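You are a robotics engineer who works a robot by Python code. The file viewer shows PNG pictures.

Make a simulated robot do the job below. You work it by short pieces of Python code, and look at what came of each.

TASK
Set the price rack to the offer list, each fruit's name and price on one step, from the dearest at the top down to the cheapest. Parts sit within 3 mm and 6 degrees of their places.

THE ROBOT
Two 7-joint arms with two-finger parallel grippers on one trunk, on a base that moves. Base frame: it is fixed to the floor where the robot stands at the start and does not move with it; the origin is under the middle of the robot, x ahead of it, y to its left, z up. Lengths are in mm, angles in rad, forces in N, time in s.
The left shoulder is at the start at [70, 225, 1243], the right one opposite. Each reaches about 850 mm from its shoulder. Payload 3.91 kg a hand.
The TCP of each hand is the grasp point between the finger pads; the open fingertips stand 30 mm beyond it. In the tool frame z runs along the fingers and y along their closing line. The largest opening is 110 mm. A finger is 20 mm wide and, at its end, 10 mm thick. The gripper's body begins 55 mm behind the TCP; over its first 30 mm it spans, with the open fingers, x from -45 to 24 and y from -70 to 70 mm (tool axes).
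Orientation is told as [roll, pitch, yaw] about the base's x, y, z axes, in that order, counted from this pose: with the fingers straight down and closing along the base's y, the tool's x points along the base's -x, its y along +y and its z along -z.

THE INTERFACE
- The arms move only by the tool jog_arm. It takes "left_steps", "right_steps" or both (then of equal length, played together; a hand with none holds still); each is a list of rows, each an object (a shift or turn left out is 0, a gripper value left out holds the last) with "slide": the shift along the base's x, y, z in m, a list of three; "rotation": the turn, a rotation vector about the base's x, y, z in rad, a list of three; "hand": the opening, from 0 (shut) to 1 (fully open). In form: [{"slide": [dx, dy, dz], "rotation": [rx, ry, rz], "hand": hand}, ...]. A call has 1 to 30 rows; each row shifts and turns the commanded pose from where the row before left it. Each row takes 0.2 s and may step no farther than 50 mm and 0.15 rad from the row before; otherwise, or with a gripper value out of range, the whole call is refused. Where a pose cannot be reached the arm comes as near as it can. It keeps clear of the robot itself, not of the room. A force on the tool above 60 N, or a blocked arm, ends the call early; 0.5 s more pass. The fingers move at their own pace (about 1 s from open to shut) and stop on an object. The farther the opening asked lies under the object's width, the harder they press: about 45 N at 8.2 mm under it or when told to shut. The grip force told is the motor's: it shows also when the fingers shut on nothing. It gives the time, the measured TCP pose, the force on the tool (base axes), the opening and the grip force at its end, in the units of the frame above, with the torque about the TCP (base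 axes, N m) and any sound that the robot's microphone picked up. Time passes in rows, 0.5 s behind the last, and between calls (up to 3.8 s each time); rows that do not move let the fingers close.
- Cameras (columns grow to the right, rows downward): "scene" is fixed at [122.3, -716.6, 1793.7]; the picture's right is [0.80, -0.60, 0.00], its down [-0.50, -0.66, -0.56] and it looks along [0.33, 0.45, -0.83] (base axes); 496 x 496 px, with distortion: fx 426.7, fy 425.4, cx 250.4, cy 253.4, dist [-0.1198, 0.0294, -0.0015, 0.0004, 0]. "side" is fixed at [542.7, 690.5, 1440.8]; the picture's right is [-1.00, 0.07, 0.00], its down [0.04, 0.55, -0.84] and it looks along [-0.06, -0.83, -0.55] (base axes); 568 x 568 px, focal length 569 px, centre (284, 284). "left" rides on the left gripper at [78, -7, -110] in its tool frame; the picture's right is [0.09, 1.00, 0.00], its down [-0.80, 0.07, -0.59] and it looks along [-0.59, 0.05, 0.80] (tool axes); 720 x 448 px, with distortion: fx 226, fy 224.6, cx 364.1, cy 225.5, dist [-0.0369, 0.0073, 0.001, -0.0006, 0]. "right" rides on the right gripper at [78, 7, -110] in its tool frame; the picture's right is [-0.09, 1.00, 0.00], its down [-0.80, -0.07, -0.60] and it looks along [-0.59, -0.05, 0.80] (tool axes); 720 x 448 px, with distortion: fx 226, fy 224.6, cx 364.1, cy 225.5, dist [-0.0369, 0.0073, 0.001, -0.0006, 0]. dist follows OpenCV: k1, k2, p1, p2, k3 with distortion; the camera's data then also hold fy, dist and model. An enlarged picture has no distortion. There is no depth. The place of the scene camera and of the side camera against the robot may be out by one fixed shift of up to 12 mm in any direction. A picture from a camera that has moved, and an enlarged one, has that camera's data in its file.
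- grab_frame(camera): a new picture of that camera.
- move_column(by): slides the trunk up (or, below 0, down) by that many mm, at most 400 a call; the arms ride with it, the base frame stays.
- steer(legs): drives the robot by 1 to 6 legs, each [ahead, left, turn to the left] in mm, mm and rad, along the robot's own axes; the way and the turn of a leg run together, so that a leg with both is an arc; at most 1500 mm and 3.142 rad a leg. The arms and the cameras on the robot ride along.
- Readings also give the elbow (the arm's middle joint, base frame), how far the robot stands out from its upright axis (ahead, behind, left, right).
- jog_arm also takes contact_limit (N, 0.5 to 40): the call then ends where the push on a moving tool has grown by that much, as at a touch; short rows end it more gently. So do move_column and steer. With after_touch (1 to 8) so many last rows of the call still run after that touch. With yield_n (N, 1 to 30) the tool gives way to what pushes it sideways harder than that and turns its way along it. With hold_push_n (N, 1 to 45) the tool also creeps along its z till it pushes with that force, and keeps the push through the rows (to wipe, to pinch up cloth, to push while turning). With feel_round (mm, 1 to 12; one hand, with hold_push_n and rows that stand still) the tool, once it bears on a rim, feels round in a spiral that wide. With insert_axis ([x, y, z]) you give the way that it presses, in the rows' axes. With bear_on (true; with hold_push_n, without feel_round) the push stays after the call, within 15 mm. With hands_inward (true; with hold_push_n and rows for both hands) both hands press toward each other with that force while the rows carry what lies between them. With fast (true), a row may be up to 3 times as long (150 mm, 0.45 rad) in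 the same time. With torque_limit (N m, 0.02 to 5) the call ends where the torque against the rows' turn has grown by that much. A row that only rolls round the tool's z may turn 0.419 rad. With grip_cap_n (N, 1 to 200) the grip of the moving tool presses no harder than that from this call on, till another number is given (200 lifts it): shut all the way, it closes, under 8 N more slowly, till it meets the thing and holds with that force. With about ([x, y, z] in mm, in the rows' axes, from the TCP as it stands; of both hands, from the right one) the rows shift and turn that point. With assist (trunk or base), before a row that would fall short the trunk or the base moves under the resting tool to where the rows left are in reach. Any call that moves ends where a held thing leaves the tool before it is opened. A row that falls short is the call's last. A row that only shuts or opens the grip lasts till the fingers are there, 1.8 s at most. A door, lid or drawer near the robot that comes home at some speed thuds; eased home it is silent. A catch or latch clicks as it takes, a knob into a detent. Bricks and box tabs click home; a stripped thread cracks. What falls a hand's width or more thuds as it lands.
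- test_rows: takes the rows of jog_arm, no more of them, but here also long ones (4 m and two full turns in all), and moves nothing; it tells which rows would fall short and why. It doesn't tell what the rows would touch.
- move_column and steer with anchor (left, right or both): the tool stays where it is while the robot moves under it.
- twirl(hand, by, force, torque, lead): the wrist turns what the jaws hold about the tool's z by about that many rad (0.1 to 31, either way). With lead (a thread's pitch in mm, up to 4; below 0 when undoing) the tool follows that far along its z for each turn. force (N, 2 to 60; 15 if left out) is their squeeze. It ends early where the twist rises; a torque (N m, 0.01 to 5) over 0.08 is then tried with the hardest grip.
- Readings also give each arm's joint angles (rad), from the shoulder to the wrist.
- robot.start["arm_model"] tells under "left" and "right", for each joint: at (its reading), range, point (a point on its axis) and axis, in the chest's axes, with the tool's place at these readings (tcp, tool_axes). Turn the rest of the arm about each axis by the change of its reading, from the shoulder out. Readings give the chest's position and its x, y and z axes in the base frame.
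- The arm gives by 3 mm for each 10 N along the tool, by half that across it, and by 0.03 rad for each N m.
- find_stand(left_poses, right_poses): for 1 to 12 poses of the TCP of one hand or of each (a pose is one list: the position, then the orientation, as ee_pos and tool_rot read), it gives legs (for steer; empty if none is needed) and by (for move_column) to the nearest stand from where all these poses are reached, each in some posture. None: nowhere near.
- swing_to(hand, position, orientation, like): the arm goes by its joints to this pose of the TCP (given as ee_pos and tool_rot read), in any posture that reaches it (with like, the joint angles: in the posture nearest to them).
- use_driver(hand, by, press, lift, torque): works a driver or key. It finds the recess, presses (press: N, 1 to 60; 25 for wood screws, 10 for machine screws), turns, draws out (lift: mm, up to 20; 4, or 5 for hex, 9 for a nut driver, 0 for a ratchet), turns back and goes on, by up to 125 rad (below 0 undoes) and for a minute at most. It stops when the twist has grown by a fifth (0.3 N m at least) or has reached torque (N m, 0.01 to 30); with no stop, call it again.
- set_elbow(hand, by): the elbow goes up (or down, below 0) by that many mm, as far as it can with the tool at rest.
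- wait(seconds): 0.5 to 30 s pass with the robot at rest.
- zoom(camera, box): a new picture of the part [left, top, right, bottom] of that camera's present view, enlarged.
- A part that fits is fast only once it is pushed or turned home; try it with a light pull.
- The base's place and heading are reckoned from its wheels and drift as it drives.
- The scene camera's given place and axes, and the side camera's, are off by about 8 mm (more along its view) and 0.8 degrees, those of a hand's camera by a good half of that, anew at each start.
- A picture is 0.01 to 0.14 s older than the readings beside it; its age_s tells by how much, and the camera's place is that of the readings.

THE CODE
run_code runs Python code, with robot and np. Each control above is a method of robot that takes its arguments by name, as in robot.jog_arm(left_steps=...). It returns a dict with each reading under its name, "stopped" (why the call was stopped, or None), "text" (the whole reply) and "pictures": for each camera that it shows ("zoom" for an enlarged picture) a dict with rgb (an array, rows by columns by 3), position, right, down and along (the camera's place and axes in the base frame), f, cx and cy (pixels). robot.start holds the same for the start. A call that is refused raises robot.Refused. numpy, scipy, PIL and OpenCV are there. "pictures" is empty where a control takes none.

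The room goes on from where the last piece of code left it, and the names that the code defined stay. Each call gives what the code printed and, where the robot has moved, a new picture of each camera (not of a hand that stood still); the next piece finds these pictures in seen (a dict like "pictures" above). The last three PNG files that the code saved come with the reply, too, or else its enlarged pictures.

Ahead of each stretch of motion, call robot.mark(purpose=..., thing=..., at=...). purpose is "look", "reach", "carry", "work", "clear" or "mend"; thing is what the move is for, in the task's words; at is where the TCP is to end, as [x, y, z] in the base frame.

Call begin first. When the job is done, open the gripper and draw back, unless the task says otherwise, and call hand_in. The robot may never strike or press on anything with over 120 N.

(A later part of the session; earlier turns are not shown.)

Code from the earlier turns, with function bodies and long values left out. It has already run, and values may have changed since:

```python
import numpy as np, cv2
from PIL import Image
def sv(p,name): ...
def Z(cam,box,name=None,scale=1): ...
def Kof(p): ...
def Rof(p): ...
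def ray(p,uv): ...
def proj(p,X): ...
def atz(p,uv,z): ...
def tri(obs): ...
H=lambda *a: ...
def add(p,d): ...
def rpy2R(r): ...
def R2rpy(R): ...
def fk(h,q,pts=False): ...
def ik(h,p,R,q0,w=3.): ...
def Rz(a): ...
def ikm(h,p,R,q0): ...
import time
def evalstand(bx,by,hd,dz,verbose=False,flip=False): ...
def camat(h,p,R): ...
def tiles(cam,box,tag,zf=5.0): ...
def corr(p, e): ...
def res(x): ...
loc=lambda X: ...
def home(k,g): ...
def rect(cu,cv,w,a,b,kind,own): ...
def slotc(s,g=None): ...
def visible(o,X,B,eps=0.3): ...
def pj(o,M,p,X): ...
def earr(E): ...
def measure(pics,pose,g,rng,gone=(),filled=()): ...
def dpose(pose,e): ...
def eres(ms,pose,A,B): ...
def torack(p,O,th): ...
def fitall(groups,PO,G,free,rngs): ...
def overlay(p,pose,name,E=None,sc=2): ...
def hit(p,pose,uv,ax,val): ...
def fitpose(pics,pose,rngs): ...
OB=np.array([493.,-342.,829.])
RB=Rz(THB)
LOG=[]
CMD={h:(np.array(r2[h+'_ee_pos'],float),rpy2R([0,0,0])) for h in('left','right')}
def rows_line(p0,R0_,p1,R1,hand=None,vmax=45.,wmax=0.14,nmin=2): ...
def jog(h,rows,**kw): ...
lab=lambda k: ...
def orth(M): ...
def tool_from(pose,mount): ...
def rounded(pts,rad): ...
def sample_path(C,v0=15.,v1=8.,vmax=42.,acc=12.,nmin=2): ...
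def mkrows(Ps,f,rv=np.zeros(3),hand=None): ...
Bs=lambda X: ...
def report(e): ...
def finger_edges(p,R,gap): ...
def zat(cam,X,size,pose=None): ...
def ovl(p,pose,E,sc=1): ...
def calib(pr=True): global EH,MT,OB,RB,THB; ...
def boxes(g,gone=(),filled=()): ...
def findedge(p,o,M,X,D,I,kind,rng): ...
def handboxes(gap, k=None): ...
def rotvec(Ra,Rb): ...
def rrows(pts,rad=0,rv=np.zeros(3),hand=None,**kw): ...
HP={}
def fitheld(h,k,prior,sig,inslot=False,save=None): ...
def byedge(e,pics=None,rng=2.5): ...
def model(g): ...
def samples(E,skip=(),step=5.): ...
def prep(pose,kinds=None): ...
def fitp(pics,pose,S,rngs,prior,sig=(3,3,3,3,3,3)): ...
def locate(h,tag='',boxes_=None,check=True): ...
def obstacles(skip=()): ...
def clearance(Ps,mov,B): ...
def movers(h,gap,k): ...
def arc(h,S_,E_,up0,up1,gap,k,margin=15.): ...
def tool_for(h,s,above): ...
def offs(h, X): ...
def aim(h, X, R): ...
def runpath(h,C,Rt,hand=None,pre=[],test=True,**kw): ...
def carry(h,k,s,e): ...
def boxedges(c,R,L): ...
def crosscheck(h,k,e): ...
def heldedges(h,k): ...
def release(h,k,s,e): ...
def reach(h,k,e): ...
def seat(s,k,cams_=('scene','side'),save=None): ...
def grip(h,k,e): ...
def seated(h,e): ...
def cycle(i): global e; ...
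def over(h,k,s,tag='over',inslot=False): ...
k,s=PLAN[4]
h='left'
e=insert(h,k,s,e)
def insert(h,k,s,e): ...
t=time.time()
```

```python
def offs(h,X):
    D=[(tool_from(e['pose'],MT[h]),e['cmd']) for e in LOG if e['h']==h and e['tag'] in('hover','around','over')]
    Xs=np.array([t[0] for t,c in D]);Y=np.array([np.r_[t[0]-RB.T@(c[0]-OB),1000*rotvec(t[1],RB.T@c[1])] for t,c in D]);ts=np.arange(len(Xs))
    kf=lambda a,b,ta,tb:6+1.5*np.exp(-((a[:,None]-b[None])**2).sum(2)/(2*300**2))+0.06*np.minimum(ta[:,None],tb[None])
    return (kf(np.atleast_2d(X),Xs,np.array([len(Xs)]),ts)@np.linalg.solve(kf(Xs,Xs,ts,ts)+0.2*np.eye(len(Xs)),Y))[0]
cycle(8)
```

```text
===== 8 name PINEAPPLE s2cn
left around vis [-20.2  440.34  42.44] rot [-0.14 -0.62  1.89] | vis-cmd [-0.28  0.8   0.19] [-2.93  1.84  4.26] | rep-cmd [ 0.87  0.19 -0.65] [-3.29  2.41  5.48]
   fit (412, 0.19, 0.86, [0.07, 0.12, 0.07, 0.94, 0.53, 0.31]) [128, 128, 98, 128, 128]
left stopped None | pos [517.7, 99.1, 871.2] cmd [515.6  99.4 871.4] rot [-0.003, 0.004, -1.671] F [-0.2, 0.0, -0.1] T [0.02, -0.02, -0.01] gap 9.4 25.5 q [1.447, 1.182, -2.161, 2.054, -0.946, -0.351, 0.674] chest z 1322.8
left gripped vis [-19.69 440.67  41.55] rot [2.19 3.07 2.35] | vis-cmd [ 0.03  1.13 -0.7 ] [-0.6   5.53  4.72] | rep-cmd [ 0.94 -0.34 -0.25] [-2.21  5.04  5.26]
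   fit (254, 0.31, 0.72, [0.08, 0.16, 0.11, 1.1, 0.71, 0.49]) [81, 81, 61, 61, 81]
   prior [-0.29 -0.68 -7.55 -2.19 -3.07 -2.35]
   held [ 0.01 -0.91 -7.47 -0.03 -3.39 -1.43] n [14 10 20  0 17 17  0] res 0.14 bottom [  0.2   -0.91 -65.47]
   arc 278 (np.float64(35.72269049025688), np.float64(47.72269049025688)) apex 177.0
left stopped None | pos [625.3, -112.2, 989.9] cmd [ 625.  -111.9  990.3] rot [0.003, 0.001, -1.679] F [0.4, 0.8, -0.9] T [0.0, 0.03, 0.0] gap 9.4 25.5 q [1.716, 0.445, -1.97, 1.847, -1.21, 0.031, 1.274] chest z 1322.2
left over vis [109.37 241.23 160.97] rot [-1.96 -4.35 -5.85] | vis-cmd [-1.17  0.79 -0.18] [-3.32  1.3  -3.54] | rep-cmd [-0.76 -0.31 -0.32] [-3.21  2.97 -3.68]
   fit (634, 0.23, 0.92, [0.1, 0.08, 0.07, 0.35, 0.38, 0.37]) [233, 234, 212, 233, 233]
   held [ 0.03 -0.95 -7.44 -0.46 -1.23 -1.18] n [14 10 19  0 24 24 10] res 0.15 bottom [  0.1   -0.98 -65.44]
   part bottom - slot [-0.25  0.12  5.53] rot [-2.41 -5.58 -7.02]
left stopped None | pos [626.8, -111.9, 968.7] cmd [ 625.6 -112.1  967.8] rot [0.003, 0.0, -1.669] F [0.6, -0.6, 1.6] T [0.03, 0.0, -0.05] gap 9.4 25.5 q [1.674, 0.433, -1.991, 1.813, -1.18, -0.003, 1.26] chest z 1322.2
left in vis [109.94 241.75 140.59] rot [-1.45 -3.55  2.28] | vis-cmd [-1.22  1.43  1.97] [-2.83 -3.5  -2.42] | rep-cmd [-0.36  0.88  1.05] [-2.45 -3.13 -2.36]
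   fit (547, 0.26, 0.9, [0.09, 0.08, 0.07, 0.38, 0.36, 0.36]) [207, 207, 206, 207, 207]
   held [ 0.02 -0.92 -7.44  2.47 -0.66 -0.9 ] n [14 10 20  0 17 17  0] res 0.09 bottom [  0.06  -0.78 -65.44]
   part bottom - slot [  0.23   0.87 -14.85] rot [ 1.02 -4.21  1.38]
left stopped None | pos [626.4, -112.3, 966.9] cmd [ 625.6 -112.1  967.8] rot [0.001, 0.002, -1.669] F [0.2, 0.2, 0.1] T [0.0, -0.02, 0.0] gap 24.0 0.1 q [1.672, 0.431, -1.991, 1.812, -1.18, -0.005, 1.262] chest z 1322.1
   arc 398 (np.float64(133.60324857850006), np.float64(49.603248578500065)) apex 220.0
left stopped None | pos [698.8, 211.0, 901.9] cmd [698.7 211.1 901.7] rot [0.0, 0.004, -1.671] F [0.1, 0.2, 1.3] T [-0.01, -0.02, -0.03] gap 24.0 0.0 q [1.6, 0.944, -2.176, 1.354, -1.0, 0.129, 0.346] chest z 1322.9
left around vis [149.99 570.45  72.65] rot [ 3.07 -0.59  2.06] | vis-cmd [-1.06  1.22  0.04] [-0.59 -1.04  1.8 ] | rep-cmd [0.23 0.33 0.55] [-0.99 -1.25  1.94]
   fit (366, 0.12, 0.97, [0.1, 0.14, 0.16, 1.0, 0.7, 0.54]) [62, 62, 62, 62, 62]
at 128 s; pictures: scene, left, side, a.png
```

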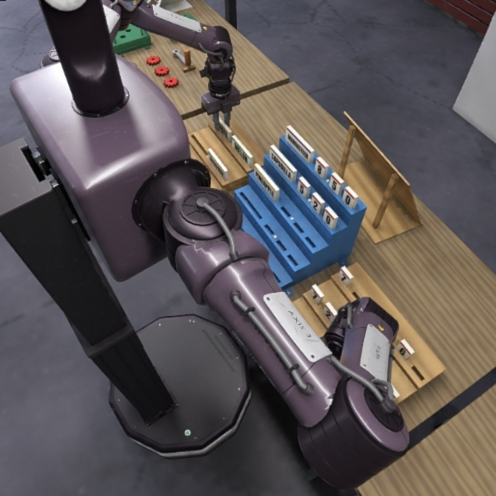

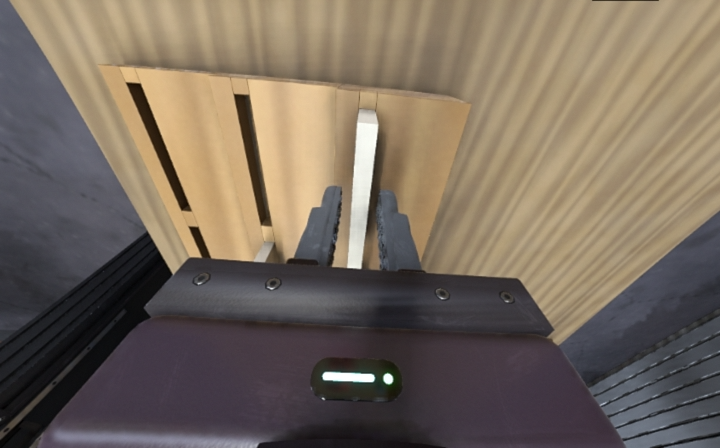

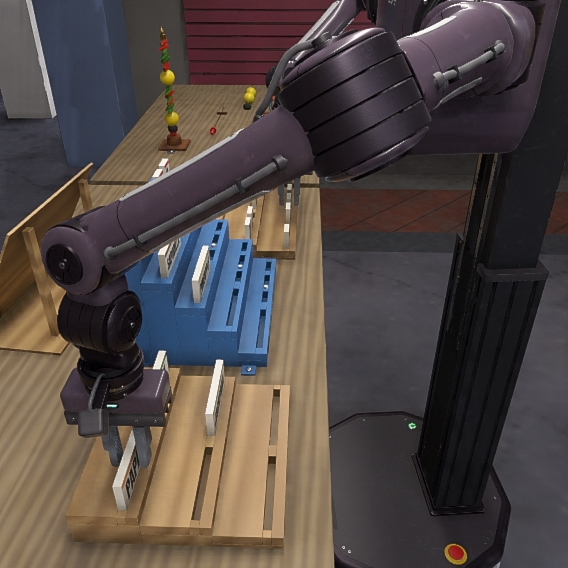

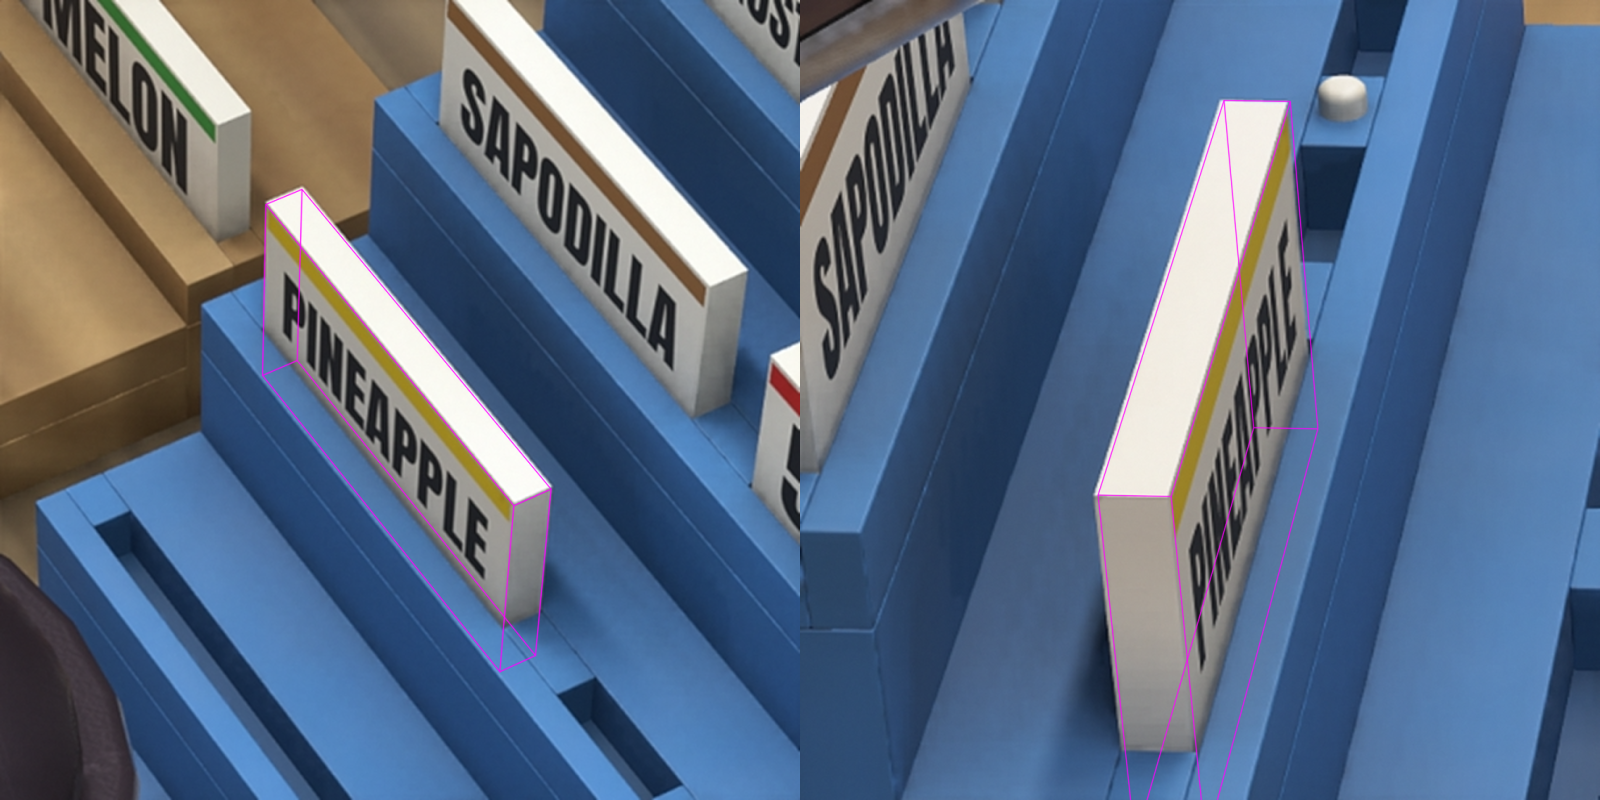

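```python
cycle(9);cycle(10)
```

```text
===== 9 digit 3 s2c1
right around vis [ -20.53 -244.38   42.5 ] rot [-1.57  2.3   0.39] | vis-cmd [-3.82 -2.47  0.51] [1.27 4.03 1.16] | rep-cmd [-2.16 -3.34  1.29] [0.82 4.74 1.19]
   fit (513, 0.22, 0.81, [0.06, 0.09, 0.05, 0.67, 0.44, 0.29]) [137, 137, 136, 121, 137]
right stopped None | pos [446.7, -580.2, 873.1] cmd [ 449.9 -578.8  871.1] rot [-0.001, 0.008, 1.468] F [-0.2, -0.2, -0.5] T [0.02, -0.01, -0.04] gap 8.8 22.6 q [1.491, 1.651, -2.257, 2.105, -0.876, -0.363, 0.424] chest z 1322.9
right gripped vis [ -20.17 -243.72   42.72] rot [-5.62 -1.11  0.37] | vis-cmd [-3.99 -1.82  0.73] [-2.77  0.62  1.14] | rep-cmd [-3.75 -0.98 -0.05] [-3.68  2.98 -0.6 ]
   fit (403, 0.25, 0.8, [0.07, 0.09, 0.07, 0.67, 0.56, 0.34]) [106, 106, 106, 106, 106]
   prior [ 0.16  0.77 -8.72  5.62  1.11 -0.37]
   held [ 0.02  1.13 -8.57  6.07  0.25 -0.67] n [ 0  8 12 11 10 28  0] res 0.1 bottom [  0.01   1.48 -66.57]
   arc 484 (np.float64(169.0521353669792), np.float64(61.052135366979265)) apex 206.0
right stopped None | pos [615.7, -210.9, 991.7] cmd [ 618.3 -208.9  990.9] rot [-0.001, 0.008, 1.468] F [0.0, 0.7, -0.6] T [0.0, -0.01, 0.0] gap 8.8 22.9 q [1.749, 0.244, -1.99, 1.782, -1.176, 0.087, 1.621] chest z 1323.7
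right over vis [109.52 142.69 162.87] rot [-6.8  -1.55  0.27] | vis-cmd [-4.3  -0.58  1.08] [-1.03 -0.92 -1.62] | rep-cmd [-4.08 -1.01  1.47] [-0.83 -1.07 -3.6 ]
   fit (871, 0.19, 0.92, [0.08, 0.08, 0.06, 0.37, 0.29, 0.3]) [318, 318, 318, 318, 318]
   held [ 0.02  1.21 -8.52  5.58 -0.3  -1.33] n [ 7  8 23 20 23 45 10] res 0.12 bottom [  0.03   1.54 -66.52]
   part bottom - slot [-0.35  0.77  6.34] rot [-1.21 -1.85 -1.05]
right stopped None | pos [616.4, -209.4, 970.7] cmd [ 618.6 -209.7  967.6] rot [-0.001, 0.008, 1.468] F [0.4, 0.0, 4.2] T [-0.01, -0.01, 0.02] gap 8.8 22.3 q [1.703, 0.234, -2.016, 1.752, -1.147, 0.049, 1.602] chest z 1323.8
right in vis [110.13 141.72 140.89] rot [-6.48 -1.44  0.69] | vis-cmd [-4.03 -0.78  2.44] [-0.71 -0.81 -1.2 ] | rep-cmd [-3.69  0.41  1.61] [-0.68  0.01 -1.22]
   fit (775, 0.19, 0.9, [0.06, 0.07, 0.05, 0.36, 0.25, 0.29]) [294, 294, 294, 294, 294]
   held [ 0.02  1.19 -8.47  6.15 -0.19 -1.73] n [ 7  8 24 20 25 34  0] res 0.15 bottom [  0.03   1.54 -66.47]
   part bottom - slot [  0.25  -0.17 -15.58] rot [-0.33 -1.63 -1.03]
right stopped None | pos [616.2, -210.5, 969.7] cmd [ 618.6 -209.7  967.6] rot [0.002, 0.009, 1.469] F [0.3, 0.7, -0.9] T [0.0, -0.04, 0.0] gap 23.9 0.1 q [1.703, 0.232, -2.016, 1.749, -1.148, 0.052, 1.6] chest z 1323.7
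   arc 460 (np.float64(142.01673102584084), np.float64(70.01673102584084)) apex 228.0
right stopped None | pos [617.3, -597.5, 901.1] cmd [ 619.1 -595.1  900.7] rot [-0.001, -0.004, 1.471] F [-0.6, 0.6, -0.4] T [0.0, 0.03, -0.01] gap 23.9 0.0 q [1.613, 1.222, -2.161, 1.676, -1.014, -0.038, 0.539] chest z 1323.8
right around vis [ 150.34 -243.09   71.75] rot [ 6.76 -2.15  1.81] | vis-cmd [-3.53 -2.23  0.23] [4.28 0.6  2.52] | rep-cmd [-4.16 -2.45  0.06] [4.03 0.11 2.59]
   fit (546, 0.19, 0.9, [0.06, 0.07, 0.06, 0.5, 0.39, 0.25]) [127, 127, 127, 127, 127]
===== 10 digit 1 s2c2
right stopped None | pos [616.9, -597.1, 901.1] cmd [ 618.8 -595.   900.7] rot [-0.002, 0.004, 1.472] F [0.2, -0.7, 0.3] T [0.06, -0.01, -0.03] gap 9.0 23.0 q [1.613, 1.216, -2.159, 1.679, -1.021, -0.049, 0.546] chest z 1323.8
right gripped vis [ 149.77 -242.02   71.89] rot [-4.38 -2.02  2.73] | vis-cmd [-3.76 -1.17  0.36] [-0.1   0.74  3.43] | rep-cmd [-2.7  -1.    0.86] [0.73 1.97 2.9 ]
   fit (383, 0.18, 0.89, [0.07, 0.08, 0.07, 0.52, 0.45, 0.31]) [96, 94, 96, 96, 96]
   prior [ 0.21 -0.94 -7.89  4.38  2.02 -2.73]
   held [ 0.05 -1.08 -7.77  4.75  0.04 -1.07] n [ 8  9 38 20 13 34  0] res 0.08 bottom [  0.05  -0.81 -65.77]
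   arc 372 (np.float64(49.28480007100787), np.float64(85.28480007100788)) apex 198.0
right stopped None | pos [609.9, -268.7, 991.2] cmd [ 612.7 -266.8  990. ] rot [-0.002, 0.008, 1.471] F [0.1, 0.0, -0.3] T [0.03, 0.03, -0.01] gap 8.9 22.9 q [1.738, 0.443, -1.991, 1.904, -1.199, 0.026, 1.534] chest z 1322.5
right over vis [110.89  83.96 161.38] rot [-5.93 -1.55  2.69] | vis-cmd [-3.16 -1.13  0.51] [-0.31 -2.28  1.46] | rep-cmd [-2.37 -0.69 -1.09] [-0.57 -1.42  2.82]
   fit (866, 0.15, 0.92, [0.08, 0.07, 0.05, 0.29, 0.3, 0.32]) [318, 318, 318, 318, 318]
   held [-0.   -1.08 -7.72  3.69 -0.77 -0.52] n [ 8  8 24 20 20 44 10] res 0.16 bottom [  0.04  -0.86 -65.71]
   part bottom - slot [ 1.04 -0.29  5.67] rot [-2.23 -2.32  2.18]
right stopped None | pos [609.7, -267.8, 969.2] cmd [ 611.7 -266.4  967.3] rot [-0.002, 0.008, 1.471] F [0.3, -0.4, -0.8] T [0.01, -0.03, -0.01] gap 8.9 22.6 q [1.693, 0.431, -2.014, 1.878, -1.169, -0.016, 1.52] chest z 1322.5
right in vis [109.52  84.09 140.59] rot [-6.05 -2.12  2.48] | vis-cmd [-3.49 -1.29  2.39] [-0.43 -2.85  1.24] | rep-cmd [-2.54 -1.87  2.4 ] [-0.49 -2.86 -0.49]
   fit (760, 0.16, 0.91, [0.07, 0.06, 0.04, 0.31, 0.28, 0.32]) [285, 285, 285, 285, 285]
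   held [-0.01 -1.1  -7.67  4.6  -1.29 -0.12] n [ 9  8 29 20 14 34  0] res 0.19 bottom [  0.07  -0.83 -65.67]
   part bottom - slot [ -0.27  -0.14 -15.08] rot [-1.44 -3.4   2.37]
right stopped None | pos [608.0, -268.6, 968.6] cmd [ 611.7 -266.4  967.3] rot [-0.002, 0.008, 1.471] F [0.4, -0.7, 0.4] T [0.0, -0.01, 0.01] gap 23.8 0.1 q [1.705, 0.424, -2.033, 1.881, -1.152, -0.01, 1.527] chest z 1322.6
   arc 340 (np.float64(57.06637649482238), np.float64(45.06637649482238)) apex 183.0
right stopped None | pos [452.9, -523.4, 871.0] cmd [ 455.5 -522.1  870.7] rot [-0.001, 0.001, 1.464] F [-0.1, 0.5, -0.8] T [0.0, 0.0, 0.02] gap 23.8 0.0 q [1.447, 1.48, -2.248, 2.176, -0.869, -0.435, 0.649] chest z 1323.8
right around vis [ -20.1  -186.46   42.58] rot [ 0.69 -2.04 -6.02] | vis-cmd [-3.74 -1.52  1.01] [ 2.67 -0.26 -3.33] | rep-cmd [-3.1  -1.27 -0.21] [ 2.05  1.24 -3.35]
   fit (501, 0.22, 0.94, [0.07, 0.12, 0.06, 0.82, 0.47, 0.36]) [73, 73, 73, 73, 73]
at 153 s; pictures: scene, right, side, a.png
```

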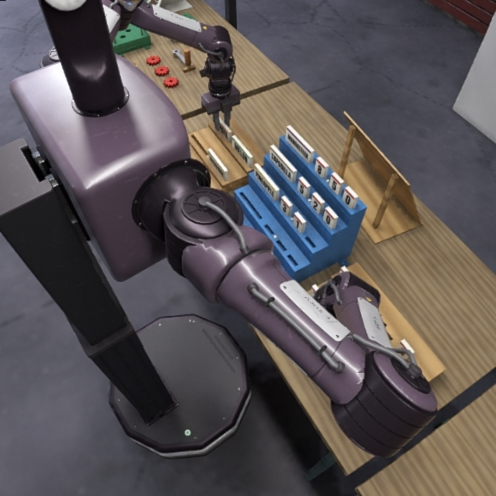

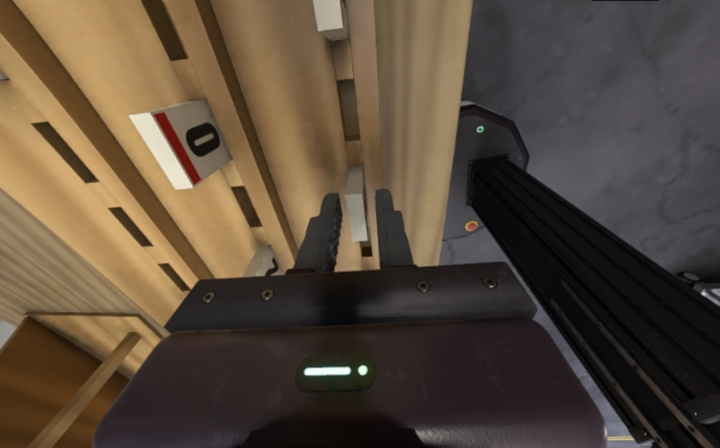

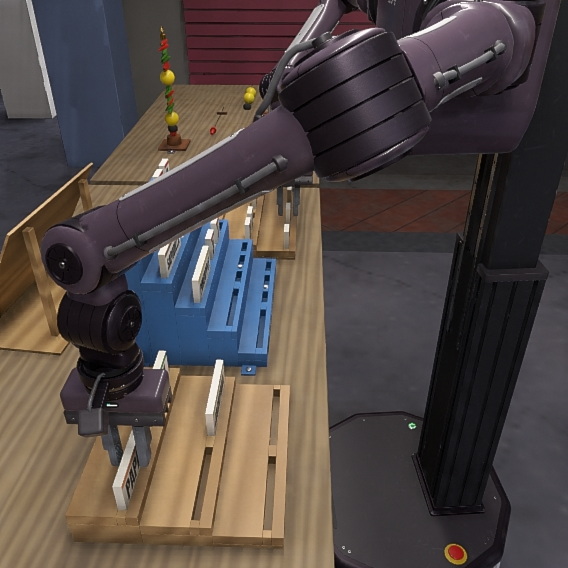

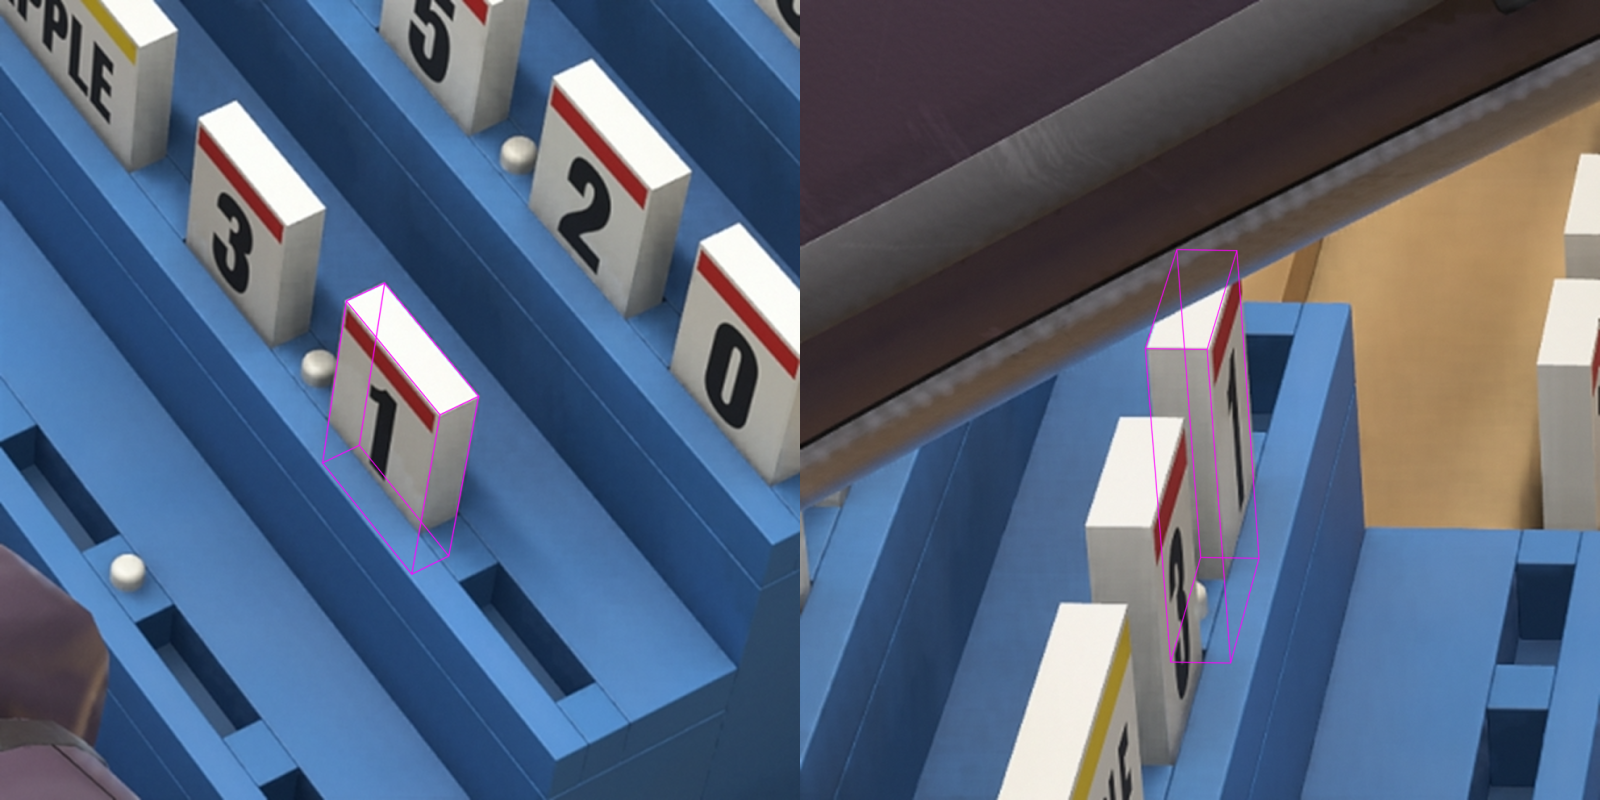

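```python
_prep0=prep
def prep(pose,kinds=None): return _prep0(pose,kinds and kinds+['woodslot'])
cycle(11);Image.open('a.png').save('b.png');cycle(12)
```

```text
===== 11 digit 5 s2c3
right stopped None | pos [452.8, -523.5, 871.0] cmd [ 455.6 -522.2  870.7] rot [0.003, -0.001, 1.472] F [0.1, 1.5, -0.1] T [0.04, 0.02, -0.04] gap 9.1 23.3 q [1.445, 1.478, -2.246, 2.173, -0.874, -0.429, 0.642] chest z 1323.8
right gripped vis [ -19.94 -186.07   42.33] rot [0.64 1.8  2.12] | vis-cmd [-3.69 -1.14  0.75] [ 2.61  3.59 -1.22] | rep-cmd [-2.56 -2.07  0.08] [ 2.07  4.28 -2.73]
   fit (372, 0.24, 0.9, [0.09, 0.13, 0.08, 0.85, 0.57, 0.55]) [124, 124, 124, 124, 124]
   prior [-0.04 -0.93 -8.33 -0.64 -1.8  -2.12]
   held [-0.01 -1.55 -8.18 -0.73 -1.49 -3.18] n [ 0  8 16 15 31 34  0] res 0.17 bottom [  0.07  -1.59 -66.18]
   arc 292 (np.float64(50.14921609923889), np.float64(38.14921609923889)) apex 175.0
right stopped None | pos [603.7, -320.0, 990.9] cmd [ 607.1 -318.   990.4] rot [0.004, 0.003, 1.47] F [-0.5, -0.2, -0.7] T [-0.01, 0.0, 0.0] gap 9.1 23.4 q [1.693, 0.637, -1.948, 1.984, -1.257, -0.031, 1.424] chest z 1324.9
right over vis [109.7   32.25 161.97] rot [-2.59  2.93  1.88] | vis-cmd [-4.02 -1.29  0.67] [-2.83  1.01 -0.  ] | rep-cmd [-1.92 -1.44  0.43] [-0.41  0.5  -0.26]
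   fit (809, 0.14, 0.91, [0.11, 0.08, 0.06, 0.37, 0.38, 0.32]) [306, 306, 306, 306, 306]
   held [-0.01 -1.53 -8.15  1.23 -1.39 -1.44] n [ 5  1 18 20 25 44 10] res 0.1 bottom [  0.07  -1.46 -66.15]
   part bottom - slot [-0.42 -0.39  5.82] rot [-1.36  1.54  0.45]
right stopped None | pos [605.0, -319.3, 970.7] cmd [ 607.6 -317.7  967.6] rot [0.002, 0.003, 1.47] F [-0.5, 0.6, 4.1] T [0.06, 0.03, 0.0] gap 9.1 23.8 q [1.648, 0.623, -1.969, 1.946, -1.22, -0.07, 1.398] chest z 1323.1
right in vis [110.56  32.76 140.55] rot [-2.09  3.17  2.95] | vis-cmd [-3.59 -1.16  2.08] [-2.33  1.24  1.07] | rep-cmd [-3.07 -1.86  2.71] [-0.98  0.62 -0.14]
   fit (717, 0.15, 0.88, [0.1, 0.07, 0.06, 0.39, 0.36, 0.31]) [262, 262, 262, 262, 262]
   held [-0.   -1.57 -8.1  -0.06 -0.1  -2.47] n [ 3  8 16 20 30 34  0] res 0.14 bottom [  0.01  -1.58 -66.1 ]
   part bottom - slot [  0.36   0.05 -15.54] rot [-2.15  3.06  0.49]
right stopped None | pos [605.1, -319.0, 970.7] cmd [ 607.6 -317.7  967.6] rot [0.006, 0.005, 1.47] F [-0.4, -0.1, 0.2] T [0.0, -0.01, 0.0] gap 23.9 0.0 q [1.648, 0.621, -1.967, 1.946, -1.223, -0.068, 1.401] chest z 1324.1
   arc 216 (np.float64(61.49705142444404), np.float64(25.497051424444038)) apex 184.0
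right stopped None | pos [542.6, -478.2, 886.7] cmd [ 546.  -475.5  885.5] rot [-0.002, 0.002, 1.471] F [0.5, 0.6, 0.1] T [0.02, 0.0, 0.0] gap 23.9 0.0 q [1.511, 1.15, -2.149, 2.03, -0.995, -0.293, 0.901] chest z 1322.5
right around vis [  64.53 -131.35   56.88] rot [-1.22 -1.49  2.57] | vis-cmd [-4.38 -2.04  0.51] [-1.51 -0.76  3.  ] | rep-cmd [-4.12 -2.07 -0.02] [-0.51 -0.16  1.58]
   fit (566, 0.2, 0.9, [0.08, 0.13, 0.05, 0.84, 0.47, 0.35]) [169, 169, 169, 169, 169]
===== 12 name PAPAYA s1cn
left around vis [150.36 570.45  72.97] rot [ 2.59 -1.09  1.43] | vis-cmd [-0.69  1.23  0.36] [-1.06 -1.54  1.18] | rep-cmd [0.18 0.58 0.48] [-1.4  -1.45  1.38]
   fit (365, 0.13, 0.99, [0.11, 0.14, 0.16, 1.0, 0.72, 0.55]) [159, 159, 159, 159, 159]
left stopped None | pos [699.0, 211.3, 900.6] cmd [698.3 211.1 901.7] rot [-0.002, 0.003, -1.671] F [0.5, -0.4, -0.4] T [0.0, -0.05, -0.02] gap 9.3 25.7 q [1.6, 0.948, -2.175, 1.36, -1.004, 0.127, 0.346] chest z 1322.5
left gripped vis [149.78 570.48  72.44] rot [2.78 0.91 1.34] | vis-cmd [-0.91  1.25 -0.17] [-0.87  0.45  1.08] | rep-cmd [-0.34  0.75 -0.29] [-1.98  0.84  1.31]
   fit (206, 0.12, 1.0, [0.2, 0.34, 0.18, 1.56, 0.97, 0.95]) [104, 104, 104, 104, 104]
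   prior [ 0.22 -0.5  -8.44 -2.78 -0.91 -1.34]
   held [ 0.09 -0.5  -8.33 -0.2   2.02 -1.49] n [15 10 20  0 17 17  0] res 0.14 bottom [ -0.02  -0.51 -66.33]
   arc 451 (np.float64(159.2228225934797), np.float64(135.2228225934797)) apex 219.0
left stopped None | pos [575.7, -107.9, 946.2] cmd [ 577.3 -107.7  946.3] rot [0.004, 0.004, -1.671] F [0.3, 0.3, -1.1] T [0.02, 0.0, -0.02] gap 9.3 25.5 q [1.655, 0.447, -2.059, 1.958, -1.122, -0.103, 1.372] chest z 1323.5
left over vis [ 60.91 240.92 117.75] rot [ 0.64 -5.15  3.64] | vis-cmd [-1.76  1.18  0.62] [-1.68 -0.88  1.75] | rep-cmd [0.66 1.39 0.48] [-0.2   1.17  2.35]
   fit (375, 0.21, 0.92, [0.14, 0.12, 0.07, 0.6, 0.57, 0.54]) [115, 115, 97, 115, 115]
   held [ 0.07 -0.54 -8.29 -1.32  1.23 -0.46] n [15 10 20  0 24 24 10] res 0.21 bottom [  0.    -0.61 -66.29]
   part bottom - slot [-0.75  0.35  6.46] rot [-0.68 -3.92  3.18]
left stopped None | pos [577.5, -108.7, 924.5] cmd [ 578.  -108.1  922.8] rot [0.004, 0.004, -1.671] F [-1.2, 1.0, 3.3] T [0.1, -0.02, -0.06] gap 9.3 25.7 q [1.606, 0.428, -2.082, 1.911, -1.089, -0.138, 1.342] chest z 1323.6
left in vis [ 61.77 240.32  96.1 ] rot [ 2.4  -4.15  2.38] | vis-cmd [-1.64  0.93  2.43] [0.08 0.11 0.49] | rep-cmd [-0.97 -0.11  1.88] [-0.72  2.22 -0.8 ]
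   fit (326, 0.25, 0.89, [0.12, 0.12, 0.07, 0.64, 0.53, 0.54]) [104, 103, 86, 104, 103]
   held [ 0.07 -0.5  -8.28  2.61  1.31 -0.08] n [15 10 19  0 17 17  0] res 0.17 bottom [ -0.01  -0.34 -66.28]
   part bottom - slot [  0.04   0.14 -15.17] rot [ 5.02 -2.84  2.31]
left stopped None | pos [577.4, -109.0, 924.5] cmd [ 578.  -108.1  922.8] rot [0.002, 0.006, -1.671] F [1.0, 0.8, -0.9] T [-0.05, 0.01, -0.02] gap 23.9 0.0 q [1.604, 0.426, -2.08, 1.909, -1.093, -0.136, 1.344] chest z 1323.5
   arc 288 (np.float64(140.74549258697323), np.float64(32.745492586973235)) apex 186.0
left stopped None | pos [685.2, 81.2, 899.6] cmd [685.6  81.4 900.8] rot [-0.004, 0.001, -1.672] F [-0.7, -0.2, 0.2] T [0.0, -0.02, 0.01] gap 23.9 0.0 q [1.625, 0.763, -2.204, 1.562, -0.976, 0.042, 0.698] chest z 1325.2
left around vis [149.66 441.05  71.06] rot [0.23 3.14 0.96] | vis-cmd [-1.51  2.19 -0.58] [-0.89  2.5   2.71] | rep-cmd [ 0.3   1.91 -0.72] [-0.77  1.11  5.18]
   fit (453, 0.11, 0.91, [0.08, 0.09, 0.07, 0.64, 0.54, 0.35]) [186, 186, 136, 186, 186]
at 174 s; pictures: scene, right, left, side, b.png, a.png
```

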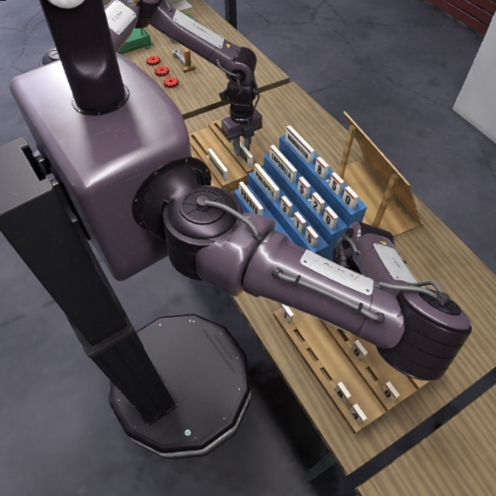

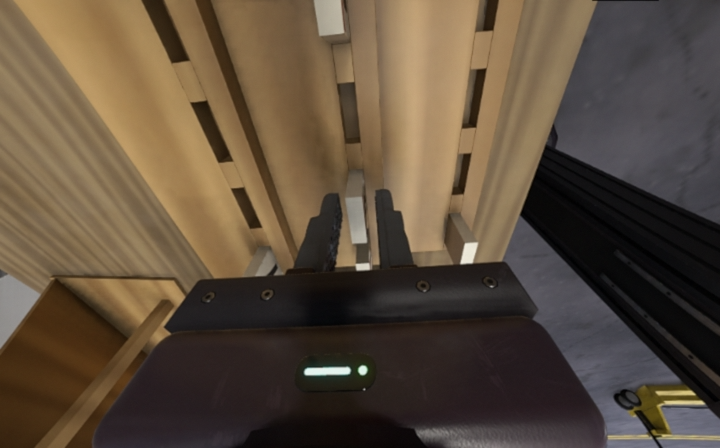

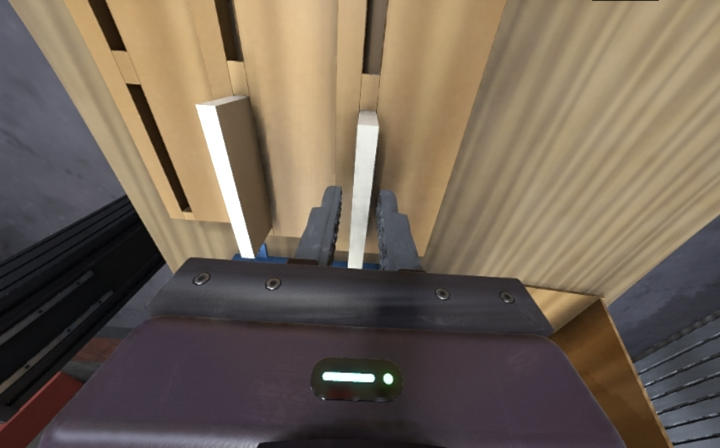

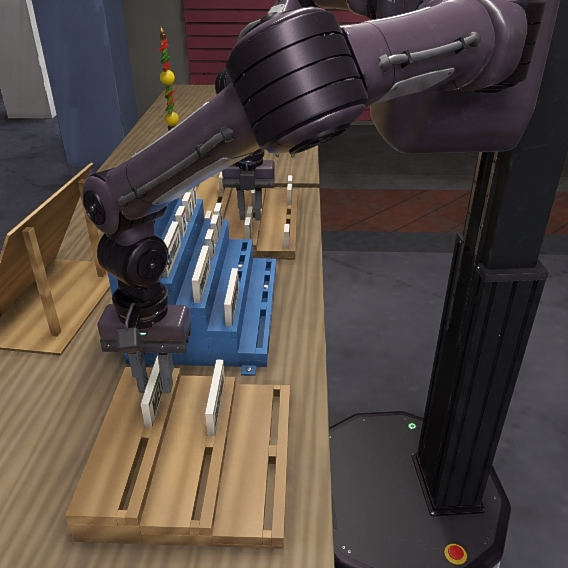

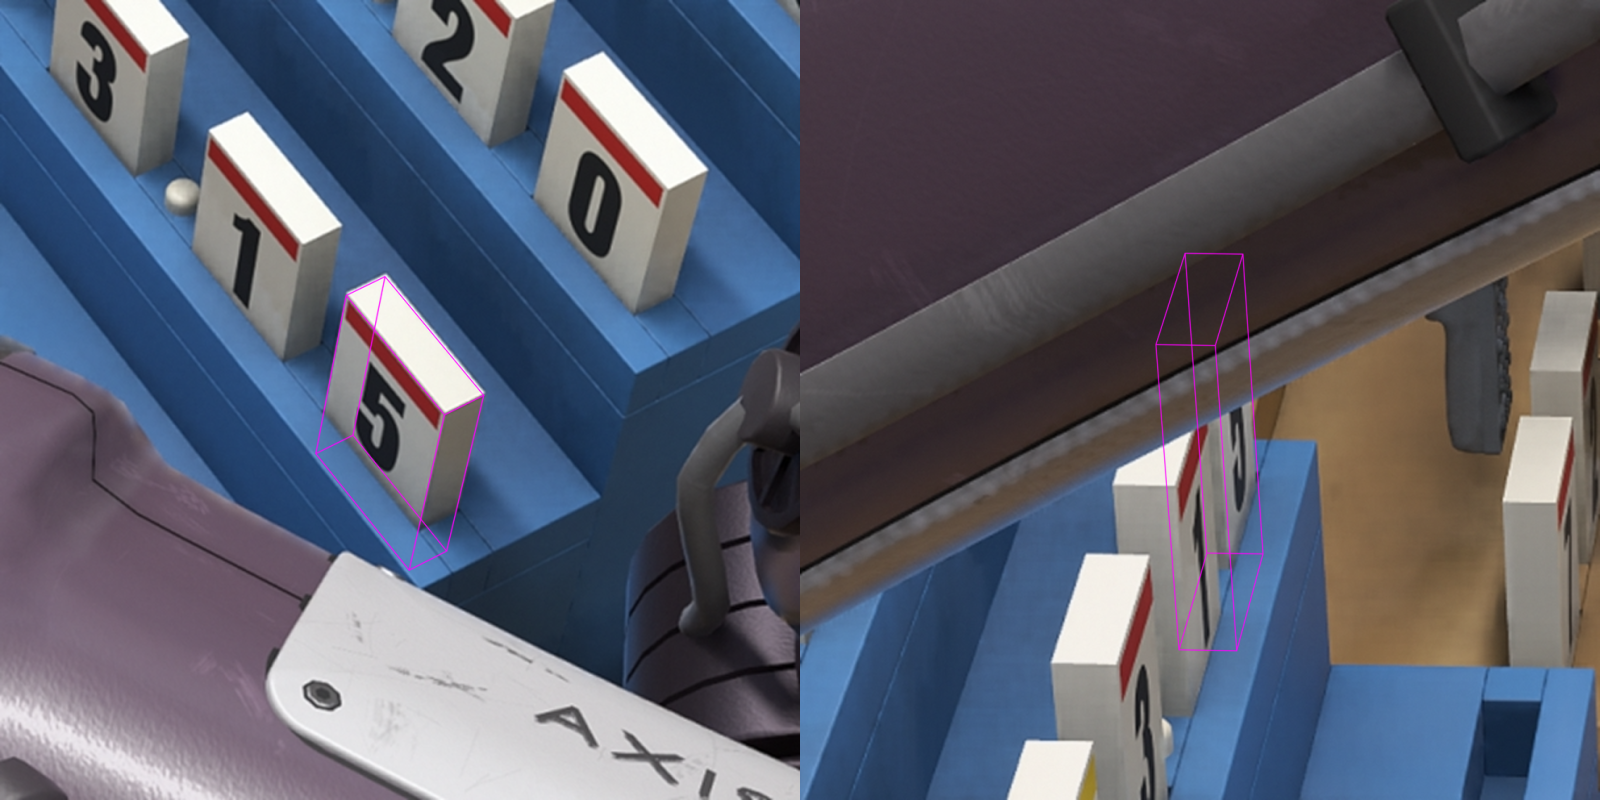

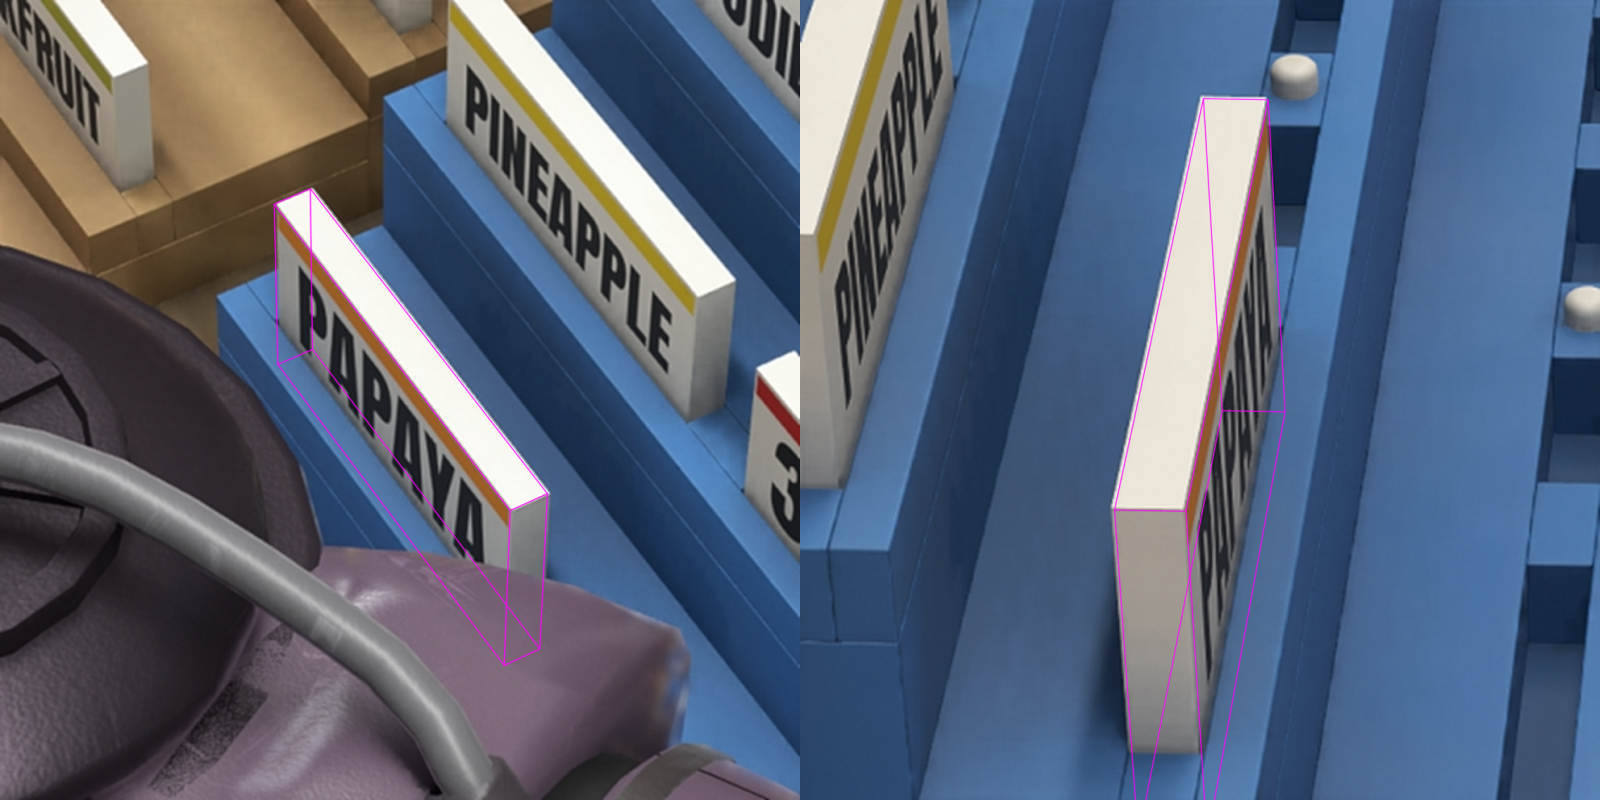

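```python
cycle(13);cycle(14)
```

```text
===== 13 digit 2 s1c1
right around vis [  64.48 -132.16   57.26] rot [ 0.06 -2.28  1.97] | vis-cmd [-4.43 -2.86  0.89] [-0.23 -1.55  2.41] | rep-cmd [-3.95 -2.47  0.04] [ 0.32 -0.21  1.32]
   fit (576, 0.21, 0.91, [0.08, 0.13, 0.05, 0.83, 0.46, 0.34]) [175, 175, 175, 175, 175]
right stopped None | pos [543.6, -477.9, 885.9] cmd [ 546.5 -475.5  885.5] rot [0.002, 0.002, 1.468] F [0.2, 0.0, -0.3] T [0.0, 0.04, -0.01] gap 9.0 22.2 q [1.503, 1.14, -2.149, 2.016, -0.99, -0.288, 0.901] chest z 1325.2
right gripped vis [  65.58 -132.13   57.07] rot [-0.28  2.14  0.82] | vis-cmd [-3.85 -2.82  0.7 ] [-0.57  2.87  1.26] | rep-cmd [-3.82 -2.02  0.89] [ 0.01  3.71 -0.25]
   fit (444, 0.19, 0.94, [0.09, 0.14, 0.05, 0.87, 0.46, 0.42]) [143, 143, 143, 143, 143]
   prior [-0.56  1.13 -8.07  0.28 -2.14 -0.82]
   held [ 0.09  1.68 -7.77  0.47  1.12 -1.86] n [ 0  8 25 17 29 34  0] res 0.27 bottom [  0.02   1.71 -65.77]
   arc 339 (np.float64(149.02119016117263), np.float64(41.02119016117261)) apex 171.0
right stopped None | pos [567.8, -205.8, 947.4] cmd [ 570.7 -204.6  945. ] rot [0.002, 0.002, 1.468] F [0.3, 0.4, -0.4] T [0.01, -0.01, 0.0] gap 9.0 21.6 q [1.567, 0.257, -1.948, 1.848, -1.208, -0.106, 1.676] chest z 1323.9
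right over vis [ 61.88 141.37 117.44] rot [-0.42  1.39  0.79] | vis-cmd [-4.14 -1.27  1.62] [-1.48 -1.23  0.62] | rep-cmd [-3.36 -0.88  0.93] [-2.28  0.55  0.73]
   fit (583, 0.18, 0.9, [0.11, 0.12, 0.07, 0.61, 0.43, 0.43]) [182, 182, 182, 182, 182]
   held [ 0.07  1.65 -7.7  -1.69  0.33 -2.52] n [ 3  9 13 13 23 44 10] res 0.16 bottom [  0.05   1.55 -65.7 ]
   part bottom - slot [-0.16 -0.11  6.74] rot [-2.11  1.71 -1.73]
right stopped None | pos [567.3, -207.0, 922.8] cmd [ 570.9 -204.6  921.2] rot [0.002, 0.004, 1.468] F [-1.5, -1.0, 3.3] T [-0.03, 0.04, 0.03] gap 9.0 21.7 q [1.524, 0.241, -1.977, 1.801, -1.175, -0.14, 1.644] chest z 1324.0
right in vis [ 62.51 141.86  94.71] rot [-1.39  1.99  0.96] | vis-cmd [-3.67 -0.89  2.63] [-2.45 -0.63  0.79] | rep-cmd [-3.1  -0.78  3.08] [-0.85  0.18  2.37]
   fit (519, 0.22, 0.89, [0.09, 0.1, 0.06, 0.57, 0.39, 0.43]) [162, 161, 161, 161, 162]
   held [ 0.07  1.64 -7.63  0.74 -0.13 -2.62] n [ 3  9 20 20 27 34  0] res 0.26 bottom [  0.08   1.68 -65.63]
   part bottom - slot [  0.46   0.45 -15.92] rot [-0.65  1.85 -1.66]
right stopped None | pos [568.2, -207.9, 924.7] cmd [ 570.9 -204.6  921.2] rot [0.004, 0.004, 1.468] F [-1.0, 0.5, -0.4] T [-0.01, -0.01, 0.0] gap 23.9 0.1 q [1.524, 0.246, -1.976, 1.805, -1.176, -0.138, 1.642] chest z 1323.9
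Traceback (most recent call last):
  File "code45", line 1, in <module>
    cycle(13);cycle(14)
    ~~~~~^^^^
  File "code36", line 19, in cycle
    if nx: reach(h,nx[0],e);locate(h,'around');seat(s,k)
           ~~~~~^^^^^^^^^^^
  File "code33", line 7, in reach
    C=arc(h,p,tg,26,26,24,None)
  File "code30", line 15, in arc
    c0,c1=clearance(np.array([S1,E1]),mov,B);assert min(c0,c1)>2,(c0,c1)
                                                    ^^^^^^^^^^^^
AssertionError: (np.float64(1.7086095038453664), np.float64(4.0))
at 183 s; pictures: scene, right, side, 595_zoom.png, 596_zoom.png, 597_zoom.png
```

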